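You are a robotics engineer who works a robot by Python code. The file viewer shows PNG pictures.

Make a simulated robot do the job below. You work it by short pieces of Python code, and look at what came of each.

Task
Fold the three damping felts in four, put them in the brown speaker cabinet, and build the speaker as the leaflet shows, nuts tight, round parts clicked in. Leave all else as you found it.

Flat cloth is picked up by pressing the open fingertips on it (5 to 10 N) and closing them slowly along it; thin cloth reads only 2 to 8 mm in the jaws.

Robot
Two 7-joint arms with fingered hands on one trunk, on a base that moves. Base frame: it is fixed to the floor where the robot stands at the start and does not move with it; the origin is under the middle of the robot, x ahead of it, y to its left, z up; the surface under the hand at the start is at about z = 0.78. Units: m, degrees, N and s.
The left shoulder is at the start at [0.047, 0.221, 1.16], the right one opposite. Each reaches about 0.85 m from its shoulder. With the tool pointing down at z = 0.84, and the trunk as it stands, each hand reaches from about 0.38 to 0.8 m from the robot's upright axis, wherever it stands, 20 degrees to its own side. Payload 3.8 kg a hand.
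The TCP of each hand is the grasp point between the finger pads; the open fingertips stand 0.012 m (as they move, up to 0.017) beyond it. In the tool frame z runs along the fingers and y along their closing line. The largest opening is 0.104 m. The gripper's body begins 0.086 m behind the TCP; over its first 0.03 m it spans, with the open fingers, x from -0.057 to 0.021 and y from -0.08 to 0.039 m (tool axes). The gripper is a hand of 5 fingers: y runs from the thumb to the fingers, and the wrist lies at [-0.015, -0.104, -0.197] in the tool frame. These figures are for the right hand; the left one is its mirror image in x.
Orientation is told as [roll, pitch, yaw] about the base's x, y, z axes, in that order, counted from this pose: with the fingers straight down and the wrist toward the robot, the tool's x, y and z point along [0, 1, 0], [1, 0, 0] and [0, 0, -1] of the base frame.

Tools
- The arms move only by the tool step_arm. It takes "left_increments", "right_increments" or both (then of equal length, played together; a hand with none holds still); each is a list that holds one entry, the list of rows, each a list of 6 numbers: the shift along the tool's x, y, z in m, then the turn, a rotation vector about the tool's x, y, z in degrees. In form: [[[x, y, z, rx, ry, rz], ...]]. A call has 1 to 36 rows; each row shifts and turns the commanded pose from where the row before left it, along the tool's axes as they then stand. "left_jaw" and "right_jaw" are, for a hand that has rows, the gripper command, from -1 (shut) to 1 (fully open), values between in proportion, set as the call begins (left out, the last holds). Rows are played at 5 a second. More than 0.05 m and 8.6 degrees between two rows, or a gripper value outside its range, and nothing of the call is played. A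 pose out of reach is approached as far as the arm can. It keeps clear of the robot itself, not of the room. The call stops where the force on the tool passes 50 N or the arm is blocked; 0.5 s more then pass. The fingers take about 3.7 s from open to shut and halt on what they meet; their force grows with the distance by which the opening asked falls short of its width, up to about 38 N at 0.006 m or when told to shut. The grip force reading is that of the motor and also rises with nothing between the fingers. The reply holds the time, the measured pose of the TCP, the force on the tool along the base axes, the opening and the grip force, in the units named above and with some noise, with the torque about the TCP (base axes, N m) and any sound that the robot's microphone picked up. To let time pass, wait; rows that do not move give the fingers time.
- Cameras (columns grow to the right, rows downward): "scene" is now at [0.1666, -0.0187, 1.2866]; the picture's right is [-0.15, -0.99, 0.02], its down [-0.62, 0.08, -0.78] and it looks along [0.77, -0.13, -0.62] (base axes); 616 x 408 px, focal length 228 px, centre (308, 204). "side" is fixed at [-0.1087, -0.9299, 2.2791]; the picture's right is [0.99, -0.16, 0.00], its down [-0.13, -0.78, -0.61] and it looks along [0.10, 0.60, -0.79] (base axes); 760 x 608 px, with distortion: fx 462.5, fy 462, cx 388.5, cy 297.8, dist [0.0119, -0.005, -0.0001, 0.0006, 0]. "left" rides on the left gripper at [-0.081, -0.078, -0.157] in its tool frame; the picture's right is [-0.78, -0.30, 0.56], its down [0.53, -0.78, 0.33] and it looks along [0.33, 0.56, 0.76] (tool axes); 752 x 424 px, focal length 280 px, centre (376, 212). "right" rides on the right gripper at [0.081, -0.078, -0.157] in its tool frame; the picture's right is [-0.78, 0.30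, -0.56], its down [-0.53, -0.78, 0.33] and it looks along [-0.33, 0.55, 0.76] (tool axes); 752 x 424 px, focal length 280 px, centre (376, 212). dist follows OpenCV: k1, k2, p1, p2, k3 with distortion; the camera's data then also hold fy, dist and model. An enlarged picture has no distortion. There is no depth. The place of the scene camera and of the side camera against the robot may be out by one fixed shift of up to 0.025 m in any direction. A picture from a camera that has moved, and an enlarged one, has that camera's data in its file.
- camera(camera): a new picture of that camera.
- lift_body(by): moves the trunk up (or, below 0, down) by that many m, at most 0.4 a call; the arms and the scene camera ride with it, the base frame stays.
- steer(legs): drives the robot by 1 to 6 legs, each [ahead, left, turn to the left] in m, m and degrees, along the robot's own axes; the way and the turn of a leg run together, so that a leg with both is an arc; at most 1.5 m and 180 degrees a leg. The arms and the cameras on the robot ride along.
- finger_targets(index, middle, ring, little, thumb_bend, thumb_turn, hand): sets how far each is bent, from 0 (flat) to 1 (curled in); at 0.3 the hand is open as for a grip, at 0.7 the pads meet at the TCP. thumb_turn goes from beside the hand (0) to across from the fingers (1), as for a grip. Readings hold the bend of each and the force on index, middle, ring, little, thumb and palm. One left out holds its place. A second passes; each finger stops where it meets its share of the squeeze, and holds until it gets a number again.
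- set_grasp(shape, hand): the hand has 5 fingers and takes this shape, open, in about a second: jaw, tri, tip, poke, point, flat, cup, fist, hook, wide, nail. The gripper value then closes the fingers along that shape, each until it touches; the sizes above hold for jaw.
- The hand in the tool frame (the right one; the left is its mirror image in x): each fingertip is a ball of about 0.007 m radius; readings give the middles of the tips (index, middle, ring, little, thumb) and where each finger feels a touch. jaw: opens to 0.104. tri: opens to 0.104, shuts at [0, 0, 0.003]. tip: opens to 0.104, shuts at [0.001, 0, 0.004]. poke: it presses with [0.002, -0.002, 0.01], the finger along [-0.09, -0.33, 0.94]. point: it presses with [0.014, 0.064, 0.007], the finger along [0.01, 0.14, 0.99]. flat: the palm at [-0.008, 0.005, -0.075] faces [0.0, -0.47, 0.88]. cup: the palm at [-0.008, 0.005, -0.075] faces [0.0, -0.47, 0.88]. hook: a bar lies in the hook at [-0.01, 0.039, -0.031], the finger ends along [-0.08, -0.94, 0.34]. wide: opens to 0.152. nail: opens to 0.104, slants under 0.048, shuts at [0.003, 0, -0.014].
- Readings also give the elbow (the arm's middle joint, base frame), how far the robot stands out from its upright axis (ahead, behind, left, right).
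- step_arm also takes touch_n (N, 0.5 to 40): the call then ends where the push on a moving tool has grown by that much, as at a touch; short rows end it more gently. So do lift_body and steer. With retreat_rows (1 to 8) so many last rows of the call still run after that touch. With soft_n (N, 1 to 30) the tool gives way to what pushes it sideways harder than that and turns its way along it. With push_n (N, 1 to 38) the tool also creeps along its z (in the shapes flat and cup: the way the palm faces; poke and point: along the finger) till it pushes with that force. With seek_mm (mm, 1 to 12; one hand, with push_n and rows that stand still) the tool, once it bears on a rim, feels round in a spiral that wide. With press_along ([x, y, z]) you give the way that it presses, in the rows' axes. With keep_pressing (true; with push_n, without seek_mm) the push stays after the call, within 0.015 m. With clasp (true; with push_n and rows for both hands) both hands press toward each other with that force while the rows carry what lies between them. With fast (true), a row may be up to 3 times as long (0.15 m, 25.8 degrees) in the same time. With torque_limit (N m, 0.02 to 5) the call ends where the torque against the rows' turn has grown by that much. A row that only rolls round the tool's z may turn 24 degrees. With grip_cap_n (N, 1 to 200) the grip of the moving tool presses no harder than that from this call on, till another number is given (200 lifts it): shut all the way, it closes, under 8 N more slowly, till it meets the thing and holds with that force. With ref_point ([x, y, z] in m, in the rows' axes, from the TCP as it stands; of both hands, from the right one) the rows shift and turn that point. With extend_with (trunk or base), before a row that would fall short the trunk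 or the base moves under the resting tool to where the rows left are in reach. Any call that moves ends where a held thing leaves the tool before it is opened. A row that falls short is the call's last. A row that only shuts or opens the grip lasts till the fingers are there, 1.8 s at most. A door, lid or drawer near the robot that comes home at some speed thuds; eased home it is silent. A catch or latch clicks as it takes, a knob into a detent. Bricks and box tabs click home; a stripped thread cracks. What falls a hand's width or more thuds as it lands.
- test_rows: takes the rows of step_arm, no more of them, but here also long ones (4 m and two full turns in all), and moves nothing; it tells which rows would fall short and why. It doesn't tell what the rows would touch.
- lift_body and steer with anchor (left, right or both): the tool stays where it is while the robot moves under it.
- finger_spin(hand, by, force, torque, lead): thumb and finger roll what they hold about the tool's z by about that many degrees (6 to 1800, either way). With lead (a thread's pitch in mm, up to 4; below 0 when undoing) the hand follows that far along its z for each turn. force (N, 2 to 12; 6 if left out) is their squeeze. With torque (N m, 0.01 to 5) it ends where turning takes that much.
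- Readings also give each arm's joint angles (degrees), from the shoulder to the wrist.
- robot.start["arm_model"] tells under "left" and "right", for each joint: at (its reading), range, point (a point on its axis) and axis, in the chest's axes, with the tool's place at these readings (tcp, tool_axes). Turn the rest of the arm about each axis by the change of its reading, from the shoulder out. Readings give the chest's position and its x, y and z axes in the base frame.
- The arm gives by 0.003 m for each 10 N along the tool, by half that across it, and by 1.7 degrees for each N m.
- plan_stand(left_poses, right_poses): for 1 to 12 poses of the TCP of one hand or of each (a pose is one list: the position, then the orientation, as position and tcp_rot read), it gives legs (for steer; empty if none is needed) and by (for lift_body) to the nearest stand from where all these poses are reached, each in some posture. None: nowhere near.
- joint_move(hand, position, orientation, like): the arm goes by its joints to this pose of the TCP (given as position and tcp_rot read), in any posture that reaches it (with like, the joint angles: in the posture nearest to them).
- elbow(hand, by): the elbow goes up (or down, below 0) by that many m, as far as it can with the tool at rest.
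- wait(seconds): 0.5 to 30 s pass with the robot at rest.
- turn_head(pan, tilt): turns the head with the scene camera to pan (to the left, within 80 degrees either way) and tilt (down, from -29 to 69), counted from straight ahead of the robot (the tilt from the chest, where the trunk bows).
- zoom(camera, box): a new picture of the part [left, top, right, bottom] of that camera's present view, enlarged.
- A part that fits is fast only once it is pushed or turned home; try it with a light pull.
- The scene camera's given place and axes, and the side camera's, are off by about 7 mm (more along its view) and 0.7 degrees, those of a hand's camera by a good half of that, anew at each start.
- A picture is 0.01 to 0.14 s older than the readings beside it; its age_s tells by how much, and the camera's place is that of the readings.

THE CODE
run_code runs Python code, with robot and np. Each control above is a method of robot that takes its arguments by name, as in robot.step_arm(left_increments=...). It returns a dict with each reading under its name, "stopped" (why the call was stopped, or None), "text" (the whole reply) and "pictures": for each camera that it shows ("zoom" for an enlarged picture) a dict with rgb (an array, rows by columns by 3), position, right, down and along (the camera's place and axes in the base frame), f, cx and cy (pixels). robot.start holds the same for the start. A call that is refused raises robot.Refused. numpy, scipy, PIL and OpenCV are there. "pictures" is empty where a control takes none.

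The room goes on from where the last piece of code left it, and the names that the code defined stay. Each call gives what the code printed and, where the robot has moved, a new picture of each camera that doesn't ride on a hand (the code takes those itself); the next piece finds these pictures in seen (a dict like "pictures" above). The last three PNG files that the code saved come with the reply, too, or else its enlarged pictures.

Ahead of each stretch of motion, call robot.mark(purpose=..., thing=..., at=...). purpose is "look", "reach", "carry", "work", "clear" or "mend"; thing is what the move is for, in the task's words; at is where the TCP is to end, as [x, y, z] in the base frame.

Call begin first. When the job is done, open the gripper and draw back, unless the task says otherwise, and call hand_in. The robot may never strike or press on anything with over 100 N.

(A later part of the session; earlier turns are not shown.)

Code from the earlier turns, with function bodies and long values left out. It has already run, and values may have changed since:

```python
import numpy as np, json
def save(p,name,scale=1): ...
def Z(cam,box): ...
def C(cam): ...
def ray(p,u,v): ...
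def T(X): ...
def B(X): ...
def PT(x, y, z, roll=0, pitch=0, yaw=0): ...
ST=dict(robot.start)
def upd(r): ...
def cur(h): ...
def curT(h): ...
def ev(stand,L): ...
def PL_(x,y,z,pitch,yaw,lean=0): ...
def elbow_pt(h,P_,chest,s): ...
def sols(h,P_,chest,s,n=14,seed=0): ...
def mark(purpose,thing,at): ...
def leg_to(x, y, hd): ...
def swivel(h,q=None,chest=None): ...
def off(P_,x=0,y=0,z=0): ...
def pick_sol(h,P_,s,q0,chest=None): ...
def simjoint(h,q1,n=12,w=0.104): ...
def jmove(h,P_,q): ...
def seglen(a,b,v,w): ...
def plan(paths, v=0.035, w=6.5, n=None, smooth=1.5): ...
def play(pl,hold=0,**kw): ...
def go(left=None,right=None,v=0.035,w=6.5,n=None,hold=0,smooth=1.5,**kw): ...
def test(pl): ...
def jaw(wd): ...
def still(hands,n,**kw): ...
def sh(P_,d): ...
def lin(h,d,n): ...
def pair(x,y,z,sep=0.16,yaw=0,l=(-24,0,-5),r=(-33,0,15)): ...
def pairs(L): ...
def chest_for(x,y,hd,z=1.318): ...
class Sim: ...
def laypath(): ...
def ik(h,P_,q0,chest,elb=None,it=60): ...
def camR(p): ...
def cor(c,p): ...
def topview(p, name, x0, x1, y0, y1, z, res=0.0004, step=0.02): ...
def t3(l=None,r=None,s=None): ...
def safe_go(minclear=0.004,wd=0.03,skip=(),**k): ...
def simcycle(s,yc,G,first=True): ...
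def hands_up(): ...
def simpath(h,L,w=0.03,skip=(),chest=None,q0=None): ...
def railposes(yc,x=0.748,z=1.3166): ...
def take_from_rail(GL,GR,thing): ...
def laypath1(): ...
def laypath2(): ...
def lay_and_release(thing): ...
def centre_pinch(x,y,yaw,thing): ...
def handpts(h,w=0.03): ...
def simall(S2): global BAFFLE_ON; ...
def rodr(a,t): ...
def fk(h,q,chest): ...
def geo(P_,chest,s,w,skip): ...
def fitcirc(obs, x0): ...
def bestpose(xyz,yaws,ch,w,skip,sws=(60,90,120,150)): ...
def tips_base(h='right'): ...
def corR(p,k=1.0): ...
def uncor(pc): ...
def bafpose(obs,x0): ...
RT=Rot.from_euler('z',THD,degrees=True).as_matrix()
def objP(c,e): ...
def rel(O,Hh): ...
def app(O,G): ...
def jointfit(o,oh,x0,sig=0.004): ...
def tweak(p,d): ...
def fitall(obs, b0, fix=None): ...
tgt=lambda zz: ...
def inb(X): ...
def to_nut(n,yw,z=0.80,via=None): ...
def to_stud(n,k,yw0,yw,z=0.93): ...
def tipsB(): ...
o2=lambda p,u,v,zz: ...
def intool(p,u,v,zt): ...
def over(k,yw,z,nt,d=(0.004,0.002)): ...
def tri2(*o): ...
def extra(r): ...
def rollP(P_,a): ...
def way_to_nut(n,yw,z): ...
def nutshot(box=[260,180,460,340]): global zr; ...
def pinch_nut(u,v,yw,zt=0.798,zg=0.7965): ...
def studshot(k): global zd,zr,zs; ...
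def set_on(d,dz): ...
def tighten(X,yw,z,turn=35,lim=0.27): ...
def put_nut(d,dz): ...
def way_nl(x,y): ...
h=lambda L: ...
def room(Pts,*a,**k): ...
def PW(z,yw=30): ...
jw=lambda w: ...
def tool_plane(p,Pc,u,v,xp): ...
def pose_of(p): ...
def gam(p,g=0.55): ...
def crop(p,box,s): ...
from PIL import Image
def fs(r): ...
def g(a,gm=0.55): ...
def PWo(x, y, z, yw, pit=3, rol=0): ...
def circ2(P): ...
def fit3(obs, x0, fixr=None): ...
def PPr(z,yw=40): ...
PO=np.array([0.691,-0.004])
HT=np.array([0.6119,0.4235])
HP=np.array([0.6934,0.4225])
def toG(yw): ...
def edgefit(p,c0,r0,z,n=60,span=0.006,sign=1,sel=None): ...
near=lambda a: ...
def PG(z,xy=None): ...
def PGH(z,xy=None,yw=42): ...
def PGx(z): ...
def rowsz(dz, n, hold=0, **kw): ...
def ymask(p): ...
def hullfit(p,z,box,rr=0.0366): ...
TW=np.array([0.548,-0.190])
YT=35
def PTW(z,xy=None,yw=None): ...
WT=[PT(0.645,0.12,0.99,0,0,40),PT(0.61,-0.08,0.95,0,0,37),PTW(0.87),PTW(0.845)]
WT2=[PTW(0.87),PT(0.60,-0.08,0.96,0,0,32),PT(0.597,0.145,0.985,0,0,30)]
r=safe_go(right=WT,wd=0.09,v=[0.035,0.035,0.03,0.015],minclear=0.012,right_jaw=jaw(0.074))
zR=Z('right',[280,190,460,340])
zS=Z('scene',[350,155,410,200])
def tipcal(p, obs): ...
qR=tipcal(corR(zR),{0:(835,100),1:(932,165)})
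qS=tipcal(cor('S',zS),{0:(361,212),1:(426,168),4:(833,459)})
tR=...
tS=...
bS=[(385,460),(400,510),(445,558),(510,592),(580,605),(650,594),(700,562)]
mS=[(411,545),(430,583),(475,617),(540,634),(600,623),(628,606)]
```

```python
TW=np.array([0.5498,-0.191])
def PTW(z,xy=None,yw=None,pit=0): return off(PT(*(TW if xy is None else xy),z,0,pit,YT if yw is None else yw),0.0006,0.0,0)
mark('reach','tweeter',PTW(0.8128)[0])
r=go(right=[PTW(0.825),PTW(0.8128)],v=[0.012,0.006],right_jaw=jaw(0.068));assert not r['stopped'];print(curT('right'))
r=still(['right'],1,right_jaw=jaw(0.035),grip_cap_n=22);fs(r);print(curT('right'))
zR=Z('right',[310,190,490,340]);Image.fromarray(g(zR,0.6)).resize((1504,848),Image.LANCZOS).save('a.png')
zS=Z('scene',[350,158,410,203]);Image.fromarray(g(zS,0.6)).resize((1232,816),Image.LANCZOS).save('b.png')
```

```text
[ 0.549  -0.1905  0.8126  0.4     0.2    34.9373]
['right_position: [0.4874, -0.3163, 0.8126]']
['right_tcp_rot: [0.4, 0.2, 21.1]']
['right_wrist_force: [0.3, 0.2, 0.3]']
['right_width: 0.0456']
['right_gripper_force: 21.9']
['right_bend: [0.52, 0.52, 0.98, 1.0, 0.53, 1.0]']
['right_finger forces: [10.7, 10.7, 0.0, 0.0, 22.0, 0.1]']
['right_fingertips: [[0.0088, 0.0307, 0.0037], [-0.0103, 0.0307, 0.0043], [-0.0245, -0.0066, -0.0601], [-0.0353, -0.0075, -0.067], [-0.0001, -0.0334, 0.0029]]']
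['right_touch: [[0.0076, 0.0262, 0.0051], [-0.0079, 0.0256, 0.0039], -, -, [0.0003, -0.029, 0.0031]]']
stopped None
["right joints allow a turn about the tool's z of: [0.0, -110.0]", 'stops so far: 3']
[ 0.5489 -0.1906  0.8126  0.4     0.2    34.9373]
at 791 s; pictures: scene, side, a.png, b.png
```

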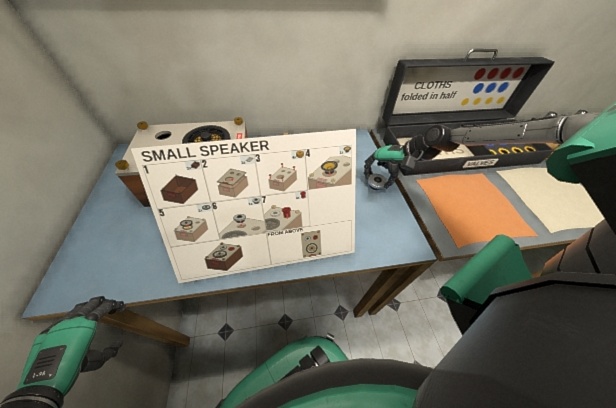

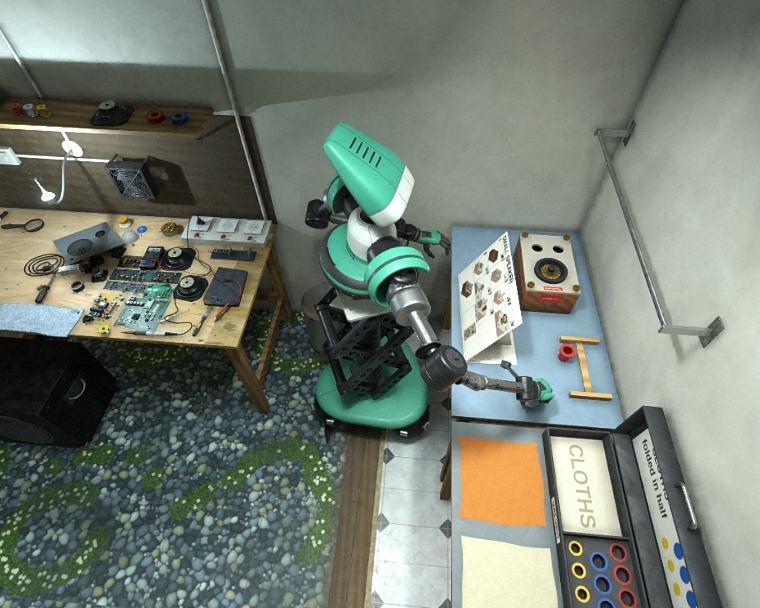

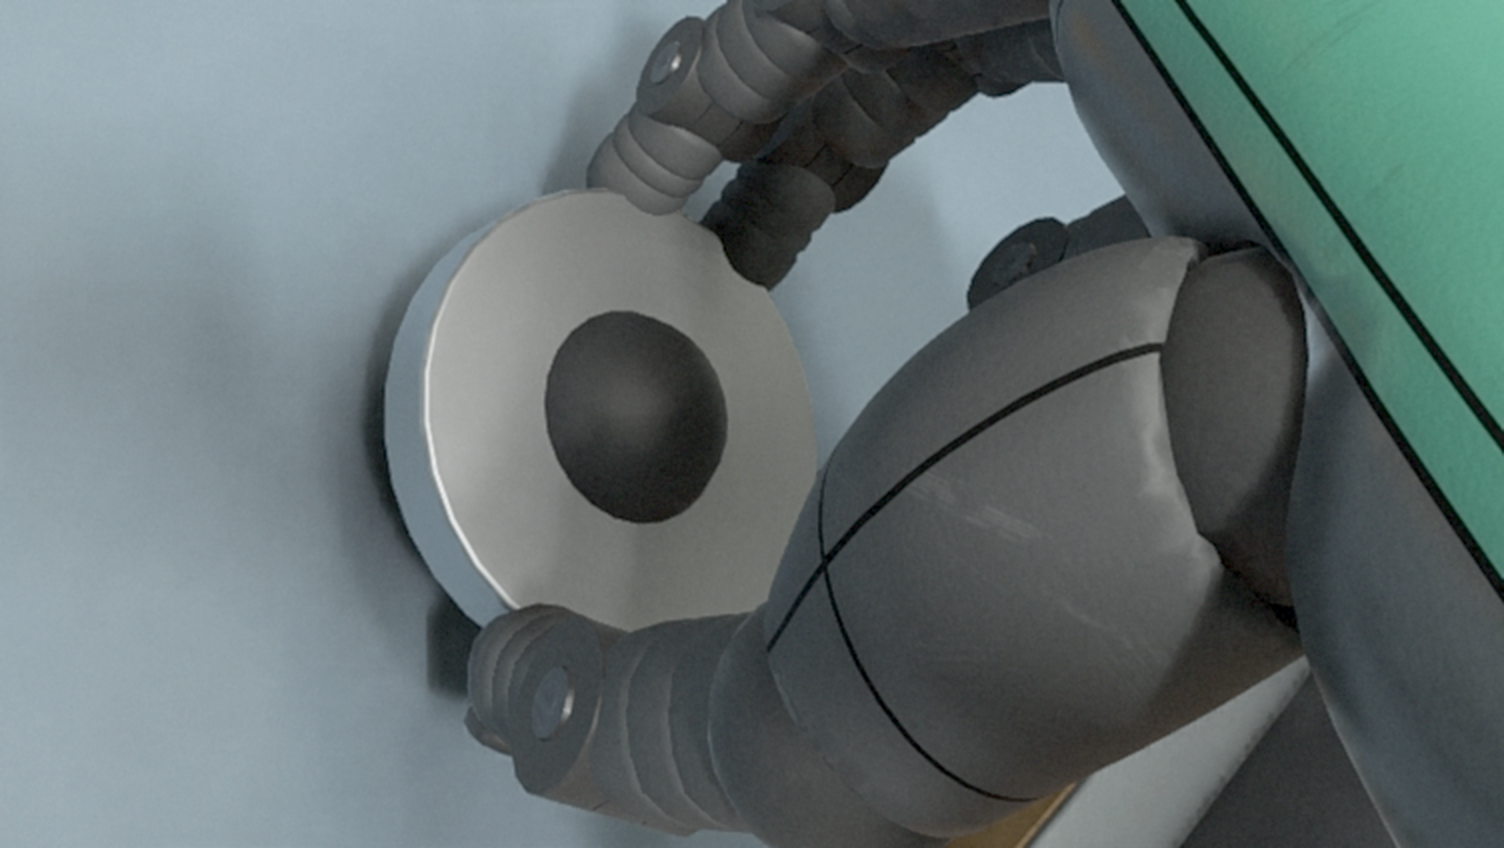

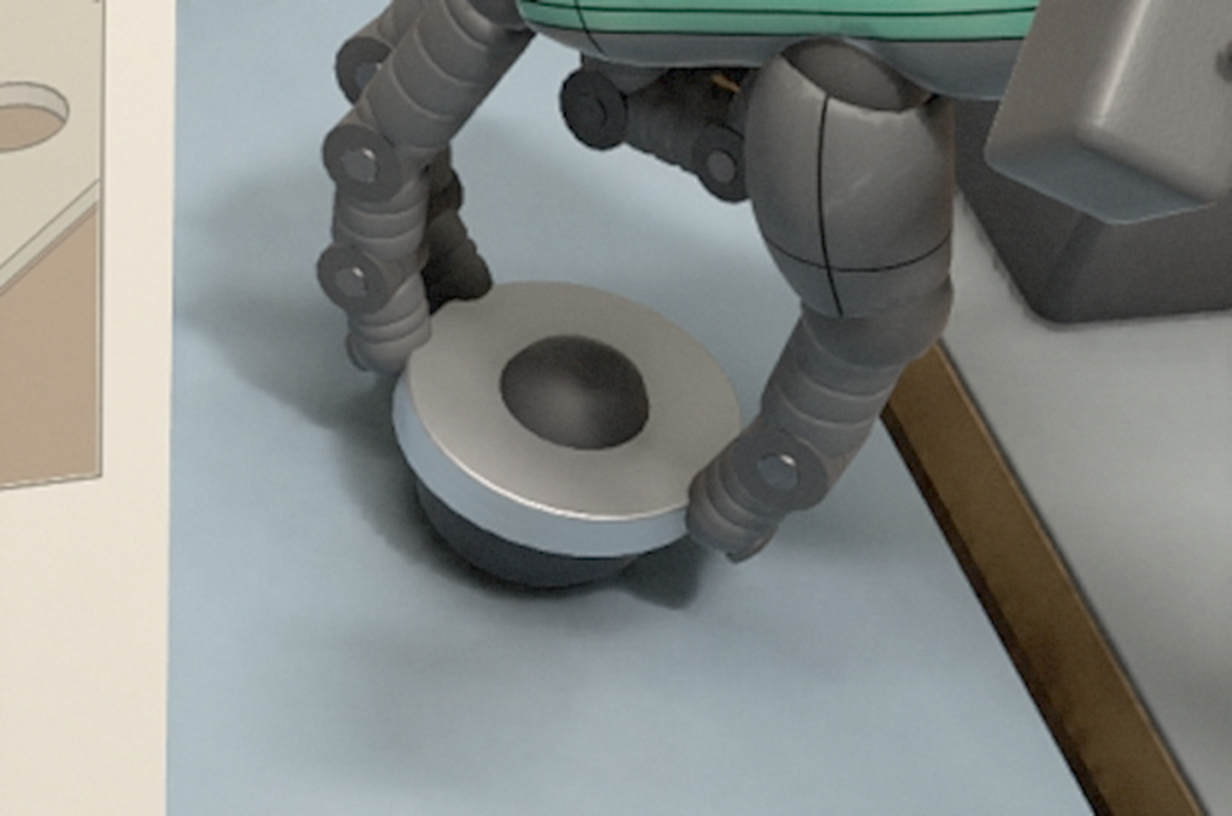

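```python
WT2=[PTW(0.835),PTW(0.875),PT(0.60,-0.08,0.96,0,0,32),PT(0.60,0.15,0.985,0,0,30)]
mark('carry','tweeter',B([*HT,0.95]))
r=safe_go(right=WT2,wd=0.05,v=[0.012,0.025,0.03,0.035],minclear=0.012,skip=('table',),smooth=2);fs(r)
print(curT('right'),ST['right_joint angles'],T(ST['right_elbow']))
with Sim() as s:
    for t in (0.25,0.5,0.75,1): s.stand(*(np.array([-0.033,0.138,25.1])*(1-t)+t*np.array([0.02,0.195,44.2])),ST['chest position'][2])
```

```text
['right_position: [0.6193, 0.0011, 0.9843]']
['right_tcp_rot: [0.1, -0.2, 16.0]']
['right_wrist_force: [0.4, 0.6, -0.5]']
['right_width: 0.0441']
['right_gripper_force: 21.4']
['right_bend: [0.52, 0.52, 1.0, 1.0, 0.53, 1.0]']
['right_finger forces: [10.8, 12.3, 0.0, 0.0, 22.5, 0.0]']
['right_fingertips: [[0.0088, 0.0307, 0.0037], [-0.0093, 0.0299, 0.004], [-0.0252, -0.0037, -0.0663], [-0.0368, -0.005, -0.0714], [-0.001, -0.0345, 0.0029]]']
['right_touch: [[0.0087, 0.0258, 0.0047], [-0.0074, 0.0264, 0.004], -, -, [-0.0019, -0.0281, 0.0026]]']
stopped None
["right joints allow a turn about the tool's z of: [140.0, -110.0]", 'stops so far: 3']
[ 0.6011  0.1492  0.9843  0.1    -0.2    29.8373] [97.6, 57.9, -101.4, 96.4, 66.0, -52.6, 43.8] [ 0.3505 -0.1815  1.226 ]
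stand -0.01975 0.15225 29.875000000000004 [([0.22, 0.49, 0.81, -0.65, -23.24, 8.28], (0.064, 'table', 0)), ([0.61, 0.22, 0.97, -0.29, 1.1, 34.39], (0.066, 'cab', 12))]
stand -0.006500000000000001 0.1665 34.650000000000006 [([0.2, 0.52, 0.81, -0.65, -23.24, 13.06], (0.074, 'table', 0)), ([0.62, 0.29, 0.97, -0.29, 1.1, 39.17], (0.066, 'cab', 12))]
stand 0.006749999999999999 0.18075 39.425000000000004 [([0.18, 0.55, 0.81, -0.65, -23.24, 17.83], (0.055, 'wallL', 9)), ([0.62, 0.36, 0.97, -0.29, 1.1, 43.94], (0.066, 'cab', 12))]
stand 0.02 0.195 44.2 [([0.17, 0.58, 0.81, -0.65, -23.24, 22.61], (0.027, 'wallL', 9)), ([0.62, 0.42, 0.97, -0.29, 1.1, 48.72], (0.066, 'cab', 12))]
at 796 s; pictures: scene, side
```

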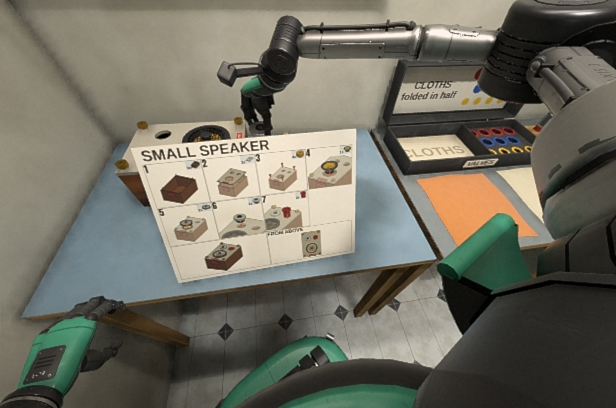

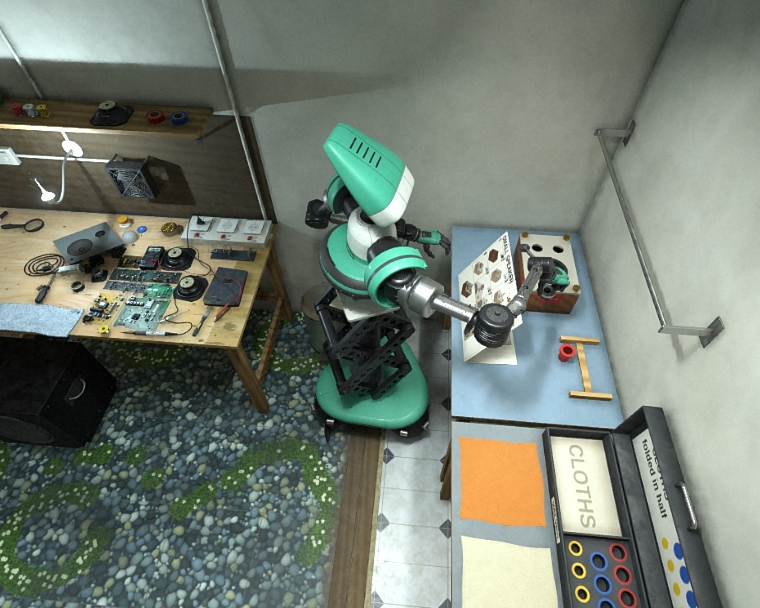

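```python
r=upd(robot.steer(legs=[leg_to(0.02,0.195,44.2)]));print(r['stopped'],ST['robot x, y, heading'],T(list(ST['robot x, y, heading'][:2])+[0]),curT('right'),curT('left'));fs(r)
pR=C('right');save(pR,'r.png',2)
```

```text
None [0.066, 0.1834, 30.4] [0.0202 0.1939 0.    ] [ 0.619   0.4162  0.9828 -0.2     0.1    48.9373] [  0.1685   0.5736   0.8134   0.1    -24.      22.5373]
['right_position: [0.7006, 0.2561, 0.9828]']
['right_tcp_rot: [-0.2, 0.1, 35.1]']
['right_wrist_force: [0.3, 0.5, -0.8]']
['right_width: 0.0441']
['right_gripper_force: 21.8']
['right_bend: [0.52, 0.52, 1.0, 1.0, 0.54, 1.0]']
['right_finger forces: [11.2, 11.4, 0.1, 0.0, 22.0, 0.0]']
['right_fingertips: [[0.0088, 0.0307, 0.0037], [-0.0093, 0.0299, 0.004], [-0.0252, -0.0037, -0.0663], [-0.0368, -0.005, -0.0714], [0.0004, -0.0344, 0.0028]]']
['right_touch: [[0.0083, 0.0254, 0.0054], [-0.0075, 0.0258, 0.0039], -, -, [-0.0004, -0.0287, 0.0031]]']
stopped None
['stops so far: 3']
at 798 s; pictures: scene, side, r.png
```

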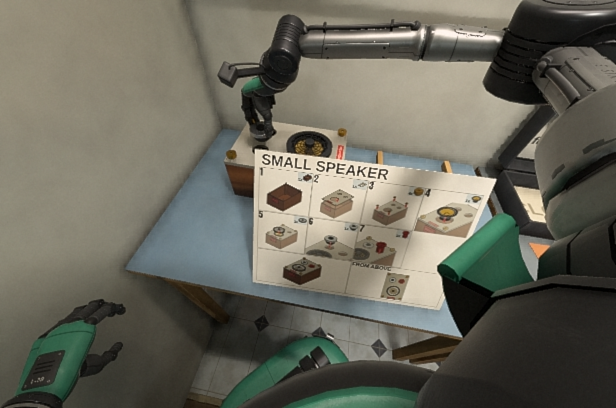

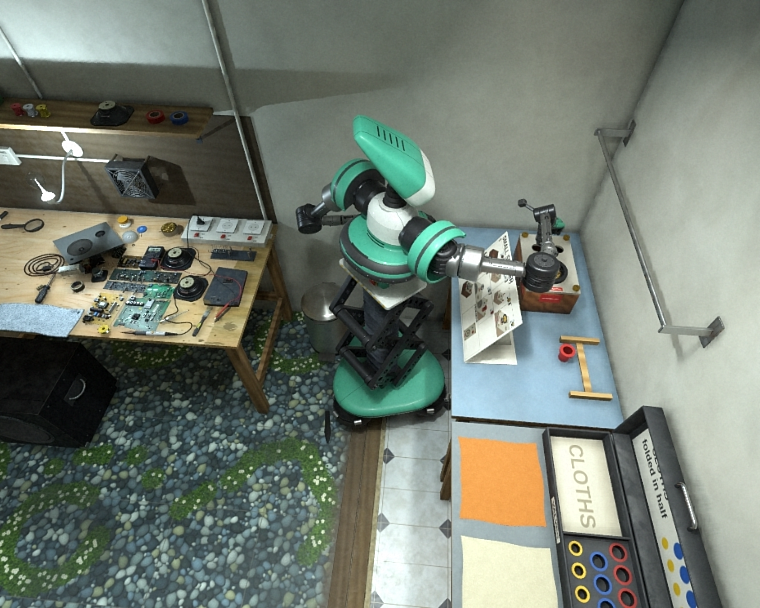

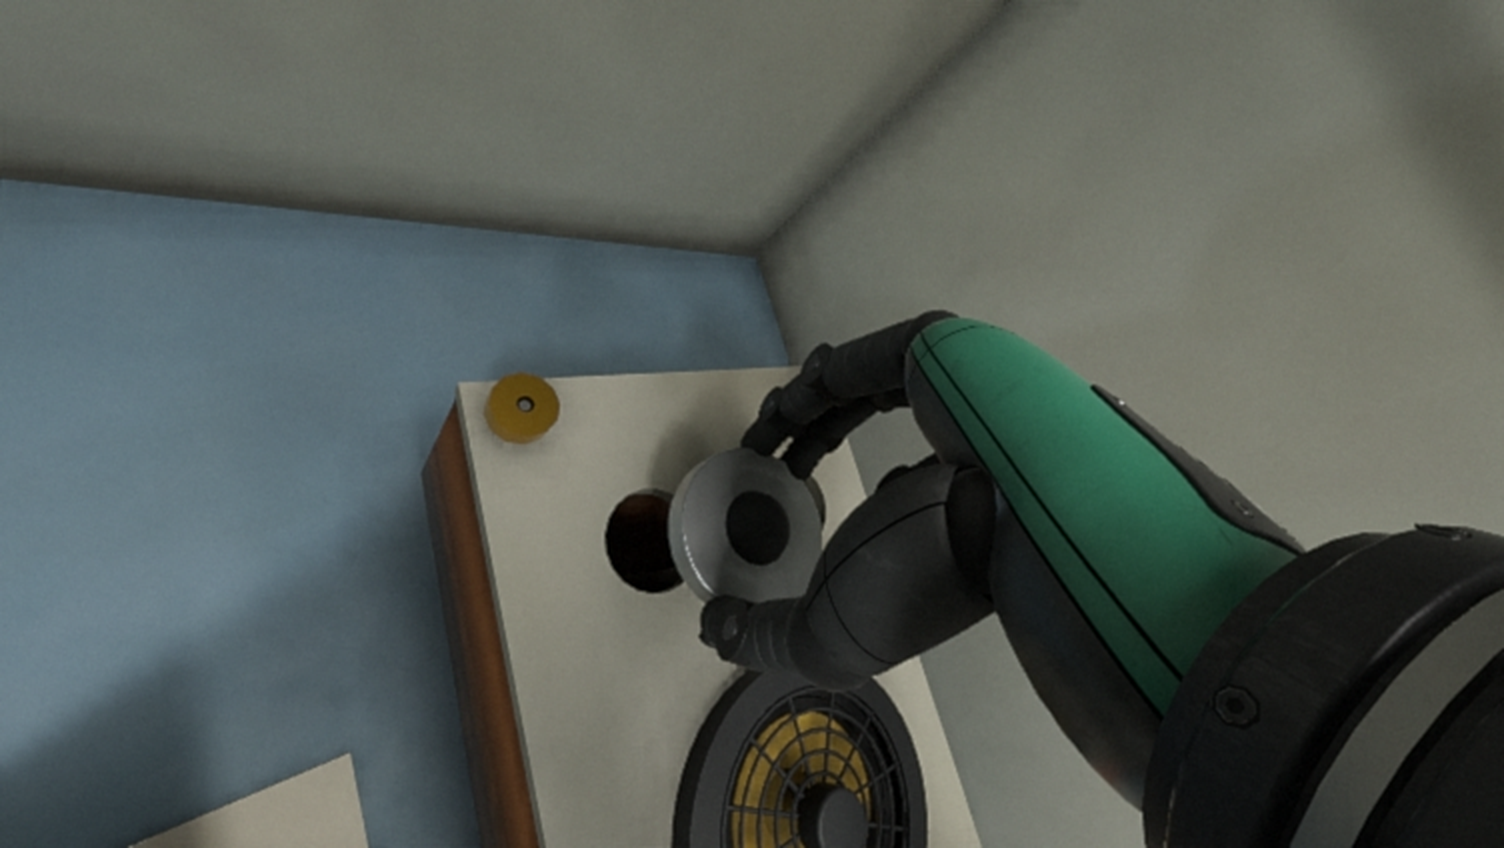

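```python
zR=Z('right',[290,205,430,315]);Image.fromarray(g(zR,0.5)).resize((1504,848),Image.LANCZOS).save('a.png')
zS=Z('scene',[232,112,292,162]);Image.fromarray(g(zS,0.6)).resize((1232,816),Image.LANCZOS).save('b.png')
```

```text
at 798 s; pictures: a.png, b.png
```

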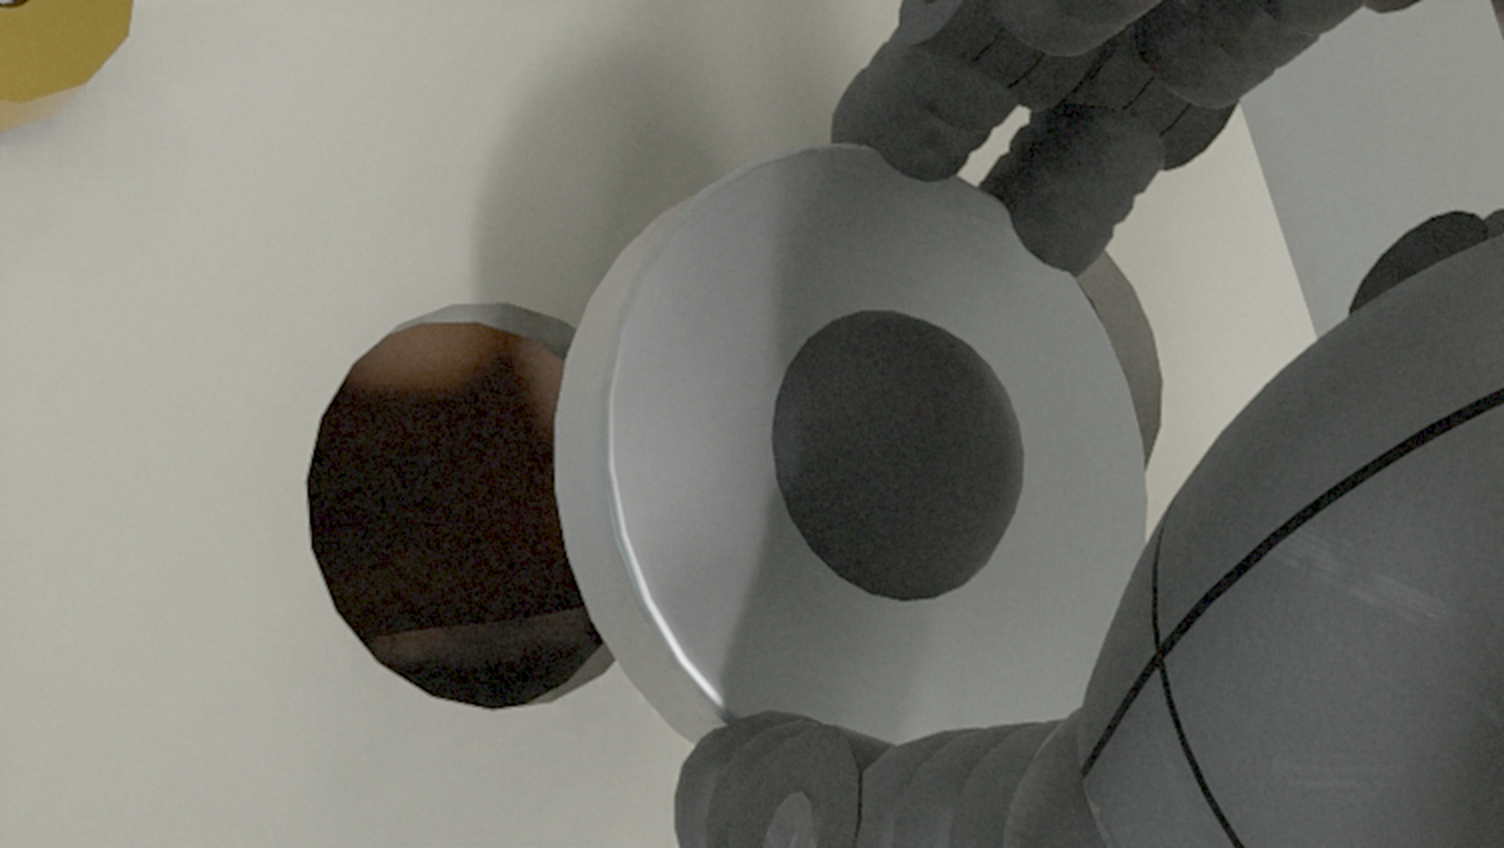

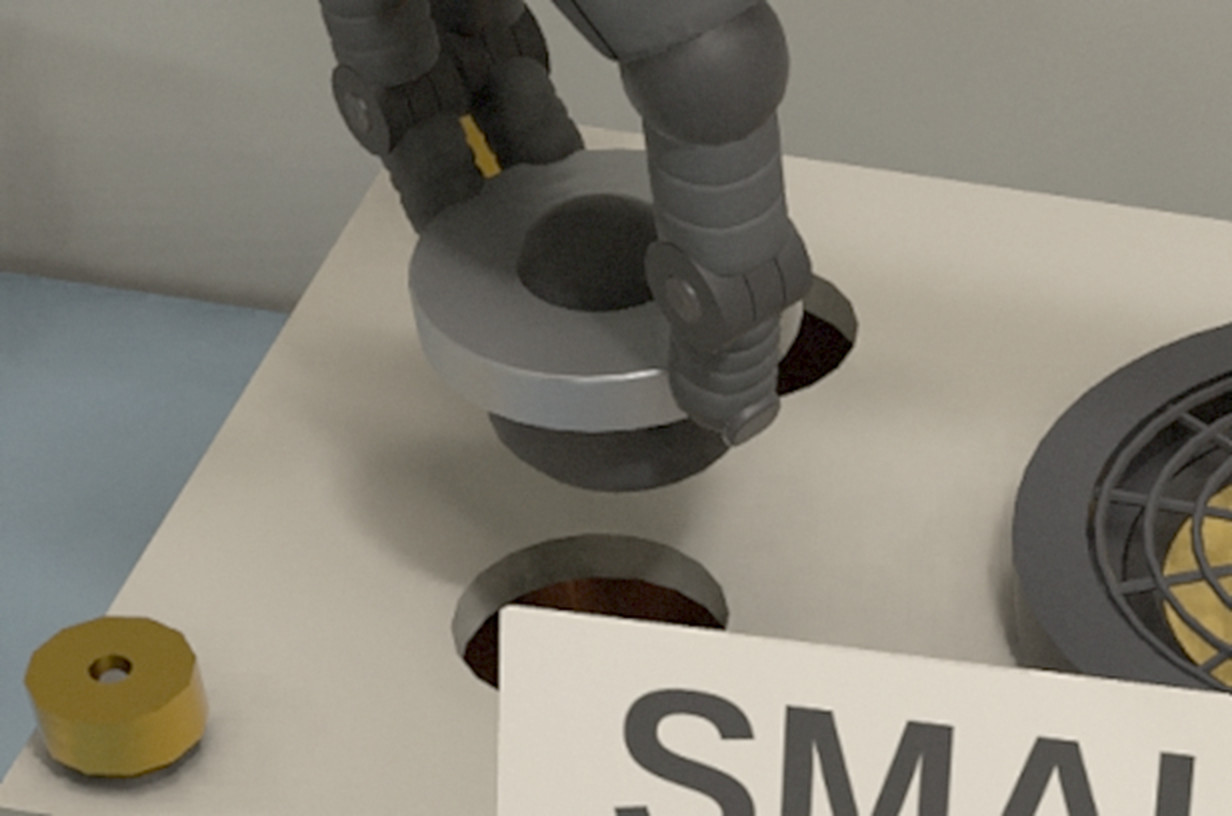

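```python
qR=tipcal(corR(zR),{0:(897,120),1:(1048,208)})
qS=tipcal(cor('S',zS),{4:(724,380),1:(535,125),0:(440,187)})
tR=[(830,146),(760,165),(690,202),(640,270),(612,360),(607,450),(620,545),(660,635),(720,710),(1080,285),(1120,370),(1145,470),(1145,540)]
hR=[(575,327),(510,304),(450,305),(395,328),(350,367),(320,420),(307,480),(311,545),(335,610),(378,663),(432,696),(495,709),(555,699),(612,664)]
tS=[(620,149),(580,152),(440,215),(411,265),(420,310),(465,352),(540,375),(610,378),(665,370)]
hS=[(455,650),(455,612),(480,572),(525,545),(590,533),(650,542),(700,567),(727,605),(470,672),(495,688)]
Pc=cur('right')
ft,e=fit3([(qR,tR,0),(qS,tS,0)],[0.619,0.416,0.982,0,0,0.0285]);print('tweeter',ft,e,Pc[1].T@(B(ft[:3])-Pc[0]))
ft2,e=fit3([(qR,tR,0)],[0.619,0.416,0.982,0,0,0.0285],{0:0.0286});print('tweeter hand only',ft2,e)
fh,e=fit3([(qR,hR,0),(qS,hS,0)],[0.612,0.423,0.915,0,0,0.022]);print('hole',fh,e)
for z in (0.913,0.915,0.917): print(z,circ2([o2(qR,u,v,z) for u,v in hR]),circ2([o2(qS,u,v,z) for u,v in hS]))
bS=[(489,415),(510,452),(560,483),(620,491),(680,478),(725,450)]
print('body bottom',[circ2([o2(qS,u,v,z) for u,v in bS]) for z in (ft[2]-0.027,)])
```

```text
shift [[0.0009, 0.0001, 0.0007], [-0.0004, -0.0009, -0.0005]]
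  shift [[-0.0006, 0.004, 0.0011], [-0.0028, 0.0013, -0.0033], [-0.0012, 0.0029, 0.0001]]
tweeter [ 0.6212  0.4145  0.9774 -0.0092  0.0236  0.0295] 0.00032 [-0.0028  0.0001  0.0054]
tweeter hand only [ 0.6183  0.4142  0.9812 -0.0201  0.0025  0.0286] 0.00017
hole [ 0.6144  0.4234  0.9119  0.0086 -0.0417  0.0227] 0.00027
0.913 [0.6142 0.4231 0.0227 0.0001] [0.6135 0.4237 0.0223 0.0003]
0.915 [0.6132 0.423  0.0225 0.0001] [0.6112 0.4228 0.0222 0.0003]
0.917 [0.6122 0.4229 0.0223 0.0001] [0.6089 0.4218 0.0221 0.0003]
body bottom [array([0.6203, 0.4161, 0.0199, 0.0003])]
at 798 s; pictures: none, as the robot has not moved
```

```python
c=curT('right');tx=np.array([c[0]-0.0057,c[1]+0.008])
def PTx(z): return PT(*tx,z,0,0,49)
mark('carry','tweeter',PTx(0.927)[0])
r=safe_go(right=[PTx(0.965),PTx(0.949)],v=0.011,wd=0.05,skip=('cab',),minclear=0.012);print(curT('right'))
r=go(right=[PTx(0.922)],v=0.004,touch_n=3);fs(r);print(curT('right'))
zR=Z('right',[290,205,430,315]);Image.fromarray(g(zR,0.5)).resize((1504,848),Image.LANCZOS).save('a.png')
zS=Z('scene',[232,118,292,168]);Image.fromarray(g(zS,0.6)).resize((1232,816),Image.LANCZOS).save('b.png')
```

```text
[ 0.6105  0.4218  0.9505 -0.2     0.     48.8373]
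['right_position: [0.6952, 0.2646, 0.9426]']
['right_tcp_rot: [-0.2, 0.0, 35.0]']
['right_wrist_force: [1.3, 1.1, -1.1]']
['right_width: 0.0441']
['right_gripper_force: 21.8']
['right_bend: [0.52, 0.52, 1.0, 1.0, 0.54, 1.0]']
['right_finger forces: [11.5, 12.2, 0.0, 0.0, 21.7, 0.0]']
['right_fingertips: [[0.0088, 0.0307, 0.0037], [-0.0093, 0.0299, 0.004], [-0.0252, -0.0037, -0.0663], [-0.0368, -0.005, -0.0714], [0.0004, -0.0344, 0.0028]]']
['right_touch: [[0.0081, 0.0262, 0.0043], [-0.0069, 0.0258, 0.0046], -, -, [0.0002, -0.0294, 0.0026]]']
stopped stopped in row 5 (right hand): the force on the tool changed by as much as was asked; the commanded pose now lies on the row's line, as far along as the tool got
["right joints allow a turn about the tool's z of: [140.0, -110.0]", 'stops so far: 3', "stopped in row 5 (right hand): the force on the tool changed by as much as was asked; the commanded pose now lies on the row's line, as far along as the tool got"]
[ 0.6117  0.4232  0.9426 -0.2     0.     48.8373]
at 801 s; pictures: scene, side, a.png, b.png
```

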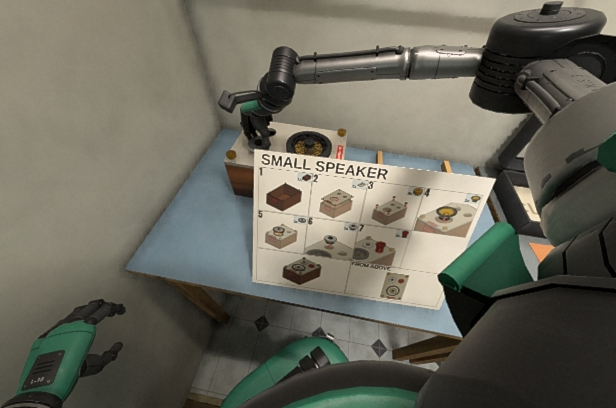

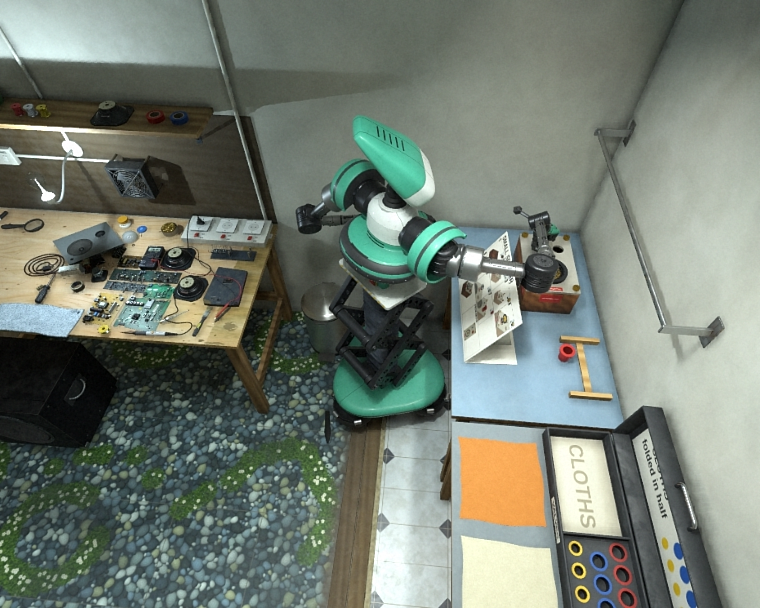

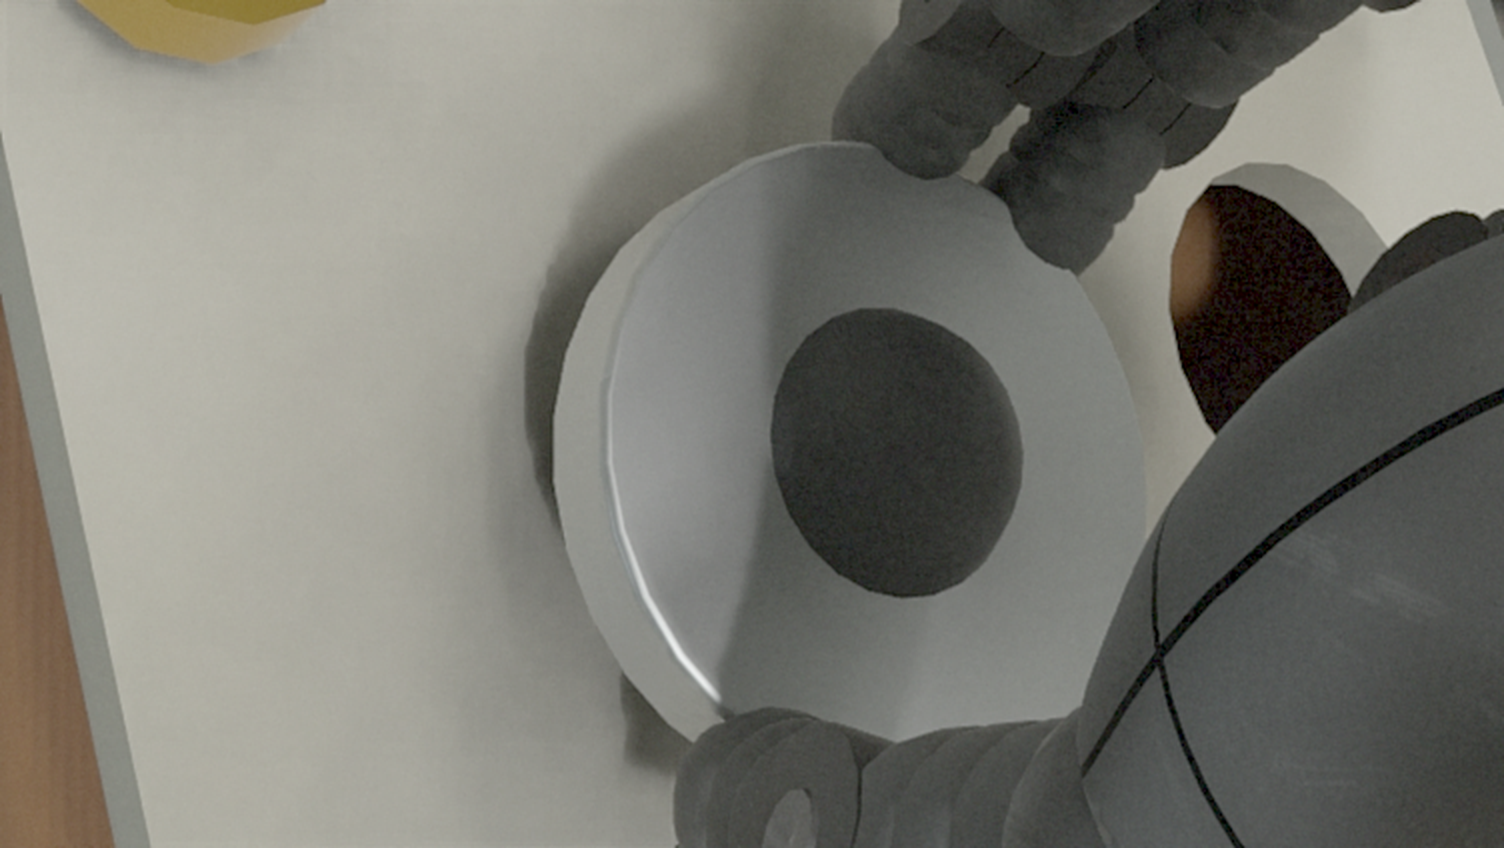

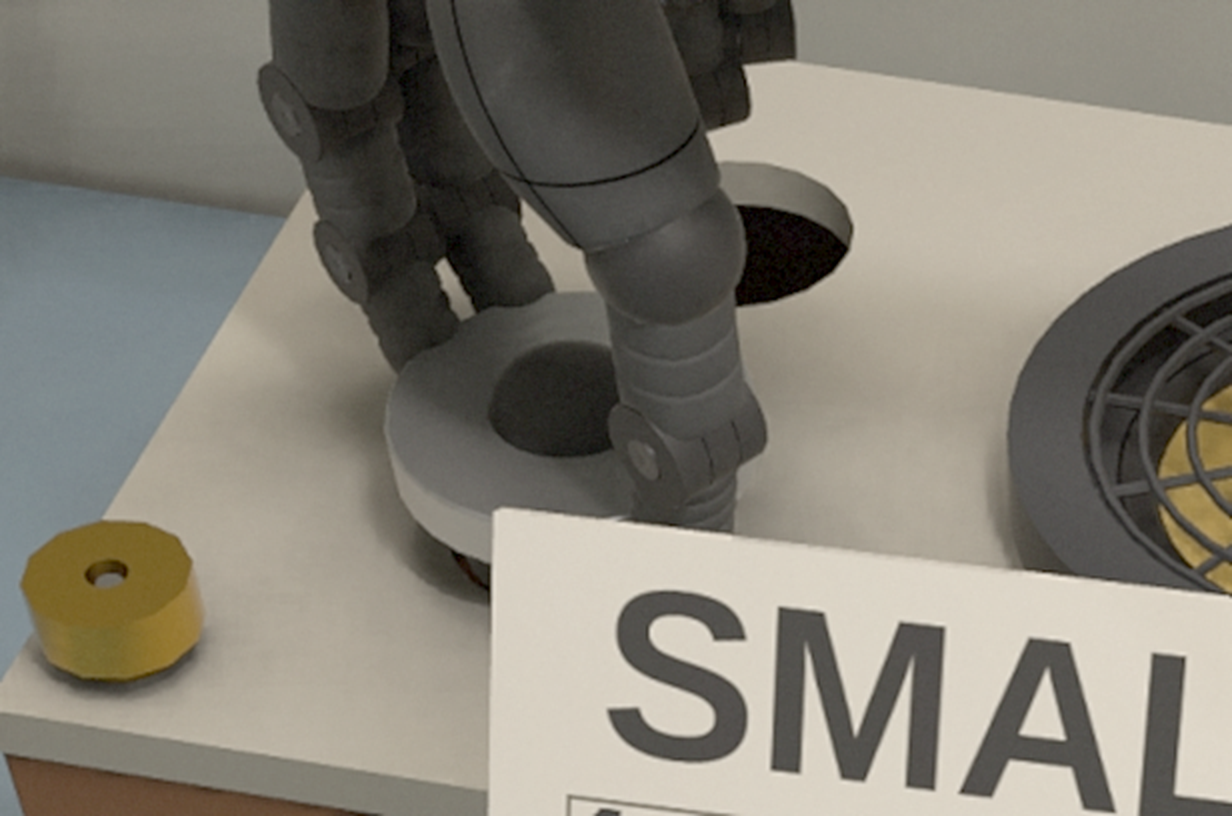

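```python
c=curT('right');tx=np.array([c[0]+0.0013,c[1]+0.001])
r=go(right=[PTx(0.939),PTx(0.921)],v=0.004,touch_n=5);fs(r);print(curT('right'))
```

```text
['right_position: [0.6969, 0.2651, 0.9282]']
['right_tcp_rot: [0.3, -0.4, 35.6]']
['right_wrist_force: [0.7, 0.6, 0.1]']
['right_width: 0.0445']
['right_gripper_force: 21.8']
['right_bend: [0.52, 0.52, 1.0, 1.0, 0.55, 1.0]']
['right_finger forces: [11.5, 11.1, 0.1, 0.0, 21.8, 0.0]']
['right_fingertips: [[0.0088, 0.0307, 0.0037], [-0.0092, 0.0302, 0.0042], [-0.0252, -0.0037, -0.0663], [-0.0368, -0.005, -0.0714], [0.0004, -0.0344, 0.0028]]']
['right_touch: [[0.0064, 0.0259, 0.0034], [-0.008, 0.0262, 0.0053], -, -, [0.0007, -0.0291, 0.0033]]']
stopped stopped in row 7 (right hand): the force on the tool changed by as much as was asked; the commanded pose now lies on the row's line, as far along as the tool got
["right joints allow a turn about the tool's z of: [130.0, -100.0]", 'stops so far: 3', "stopped in row 7 (right hand): the force on the tool changed by as much as was asked; the commanded pose now lies on the row's line, as far along as the tool got"]
[ 0.6133  0.4241  0.9282  0.3    -0.4    49.4373]
at 803 s; pictures: scene, side
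```

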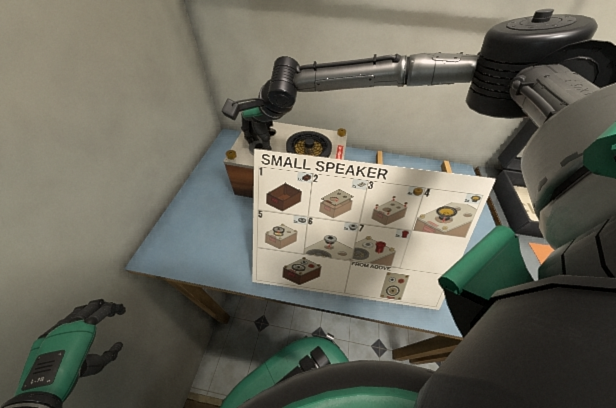

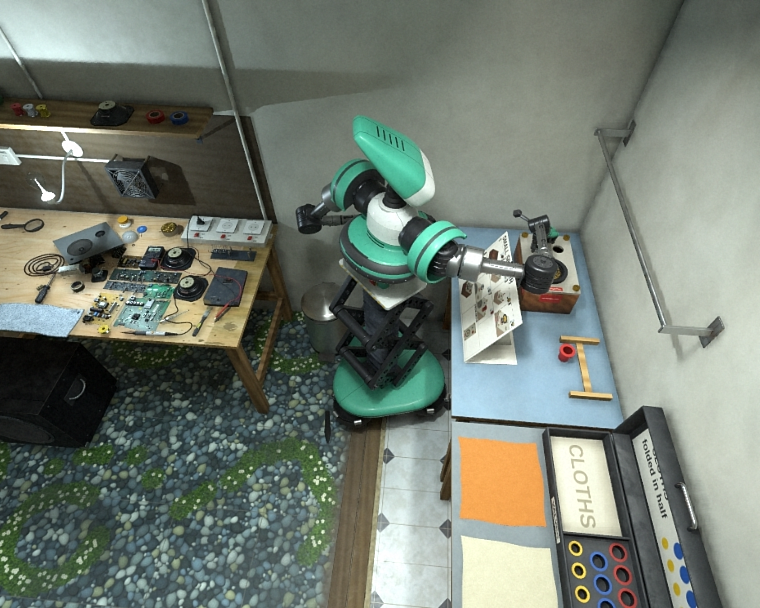

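```python
mark('work','tweeter',PTx(0.926)[0])
r=still(['right'],7,push_n=22);fs(r);print(curT('right'))
zR=Z('right',[290,205,430,315]);Image.fromarray(g(zR,0.5)).resize((1504,848),Image.LANCZOS).save('a.png')
zS=Z('scene',[232,118,292,168]);Image.fromarray(g(zS,0.6)).resize((1232,816),Image.LANCZOS).save('b.png')
```

```text
['right_position: [0.6974, 0.2664, 0.9277]']
['right_tcp_rot: [0.3, -0.5, 35.4]']
['right_wrist_force: [1.0, -1.2, 21.7]']
['right_width: 0.0445']
['right_gripper_force: 21.7']
['right_bend: [0.53, 0.53, 1.0, 1.0, 0.55, 1.0]']
['right_finger forces: [10.9, 17.2, 0.1, 0.0, 35.9, 0.1]']
['right_fingertips: [[0.0091, 0.029, 0.0036], [-0.0086, 0.0293, 0.0035], [-0.0252, -0.0037, -0.0663], [-0.0368, -0.005, -0.0714], [0.0001, -0.0354, 0.003]]']
['right_touch: [[0.0083, 0.0264, 0.0052], [-0.009, 0.0256, 0.006], -, -, [0.0008, -0.0341, 0.0062]]']
stopped None
["right joints allow a turn about the tool's z of: [130.0, -100.0]", 'stops so far: 3']
[ 0.6134  0.4255  0.9277  0.3    -0.5    49.2373]
at 805 s; pictures: scene, side, a.png, b.png
```

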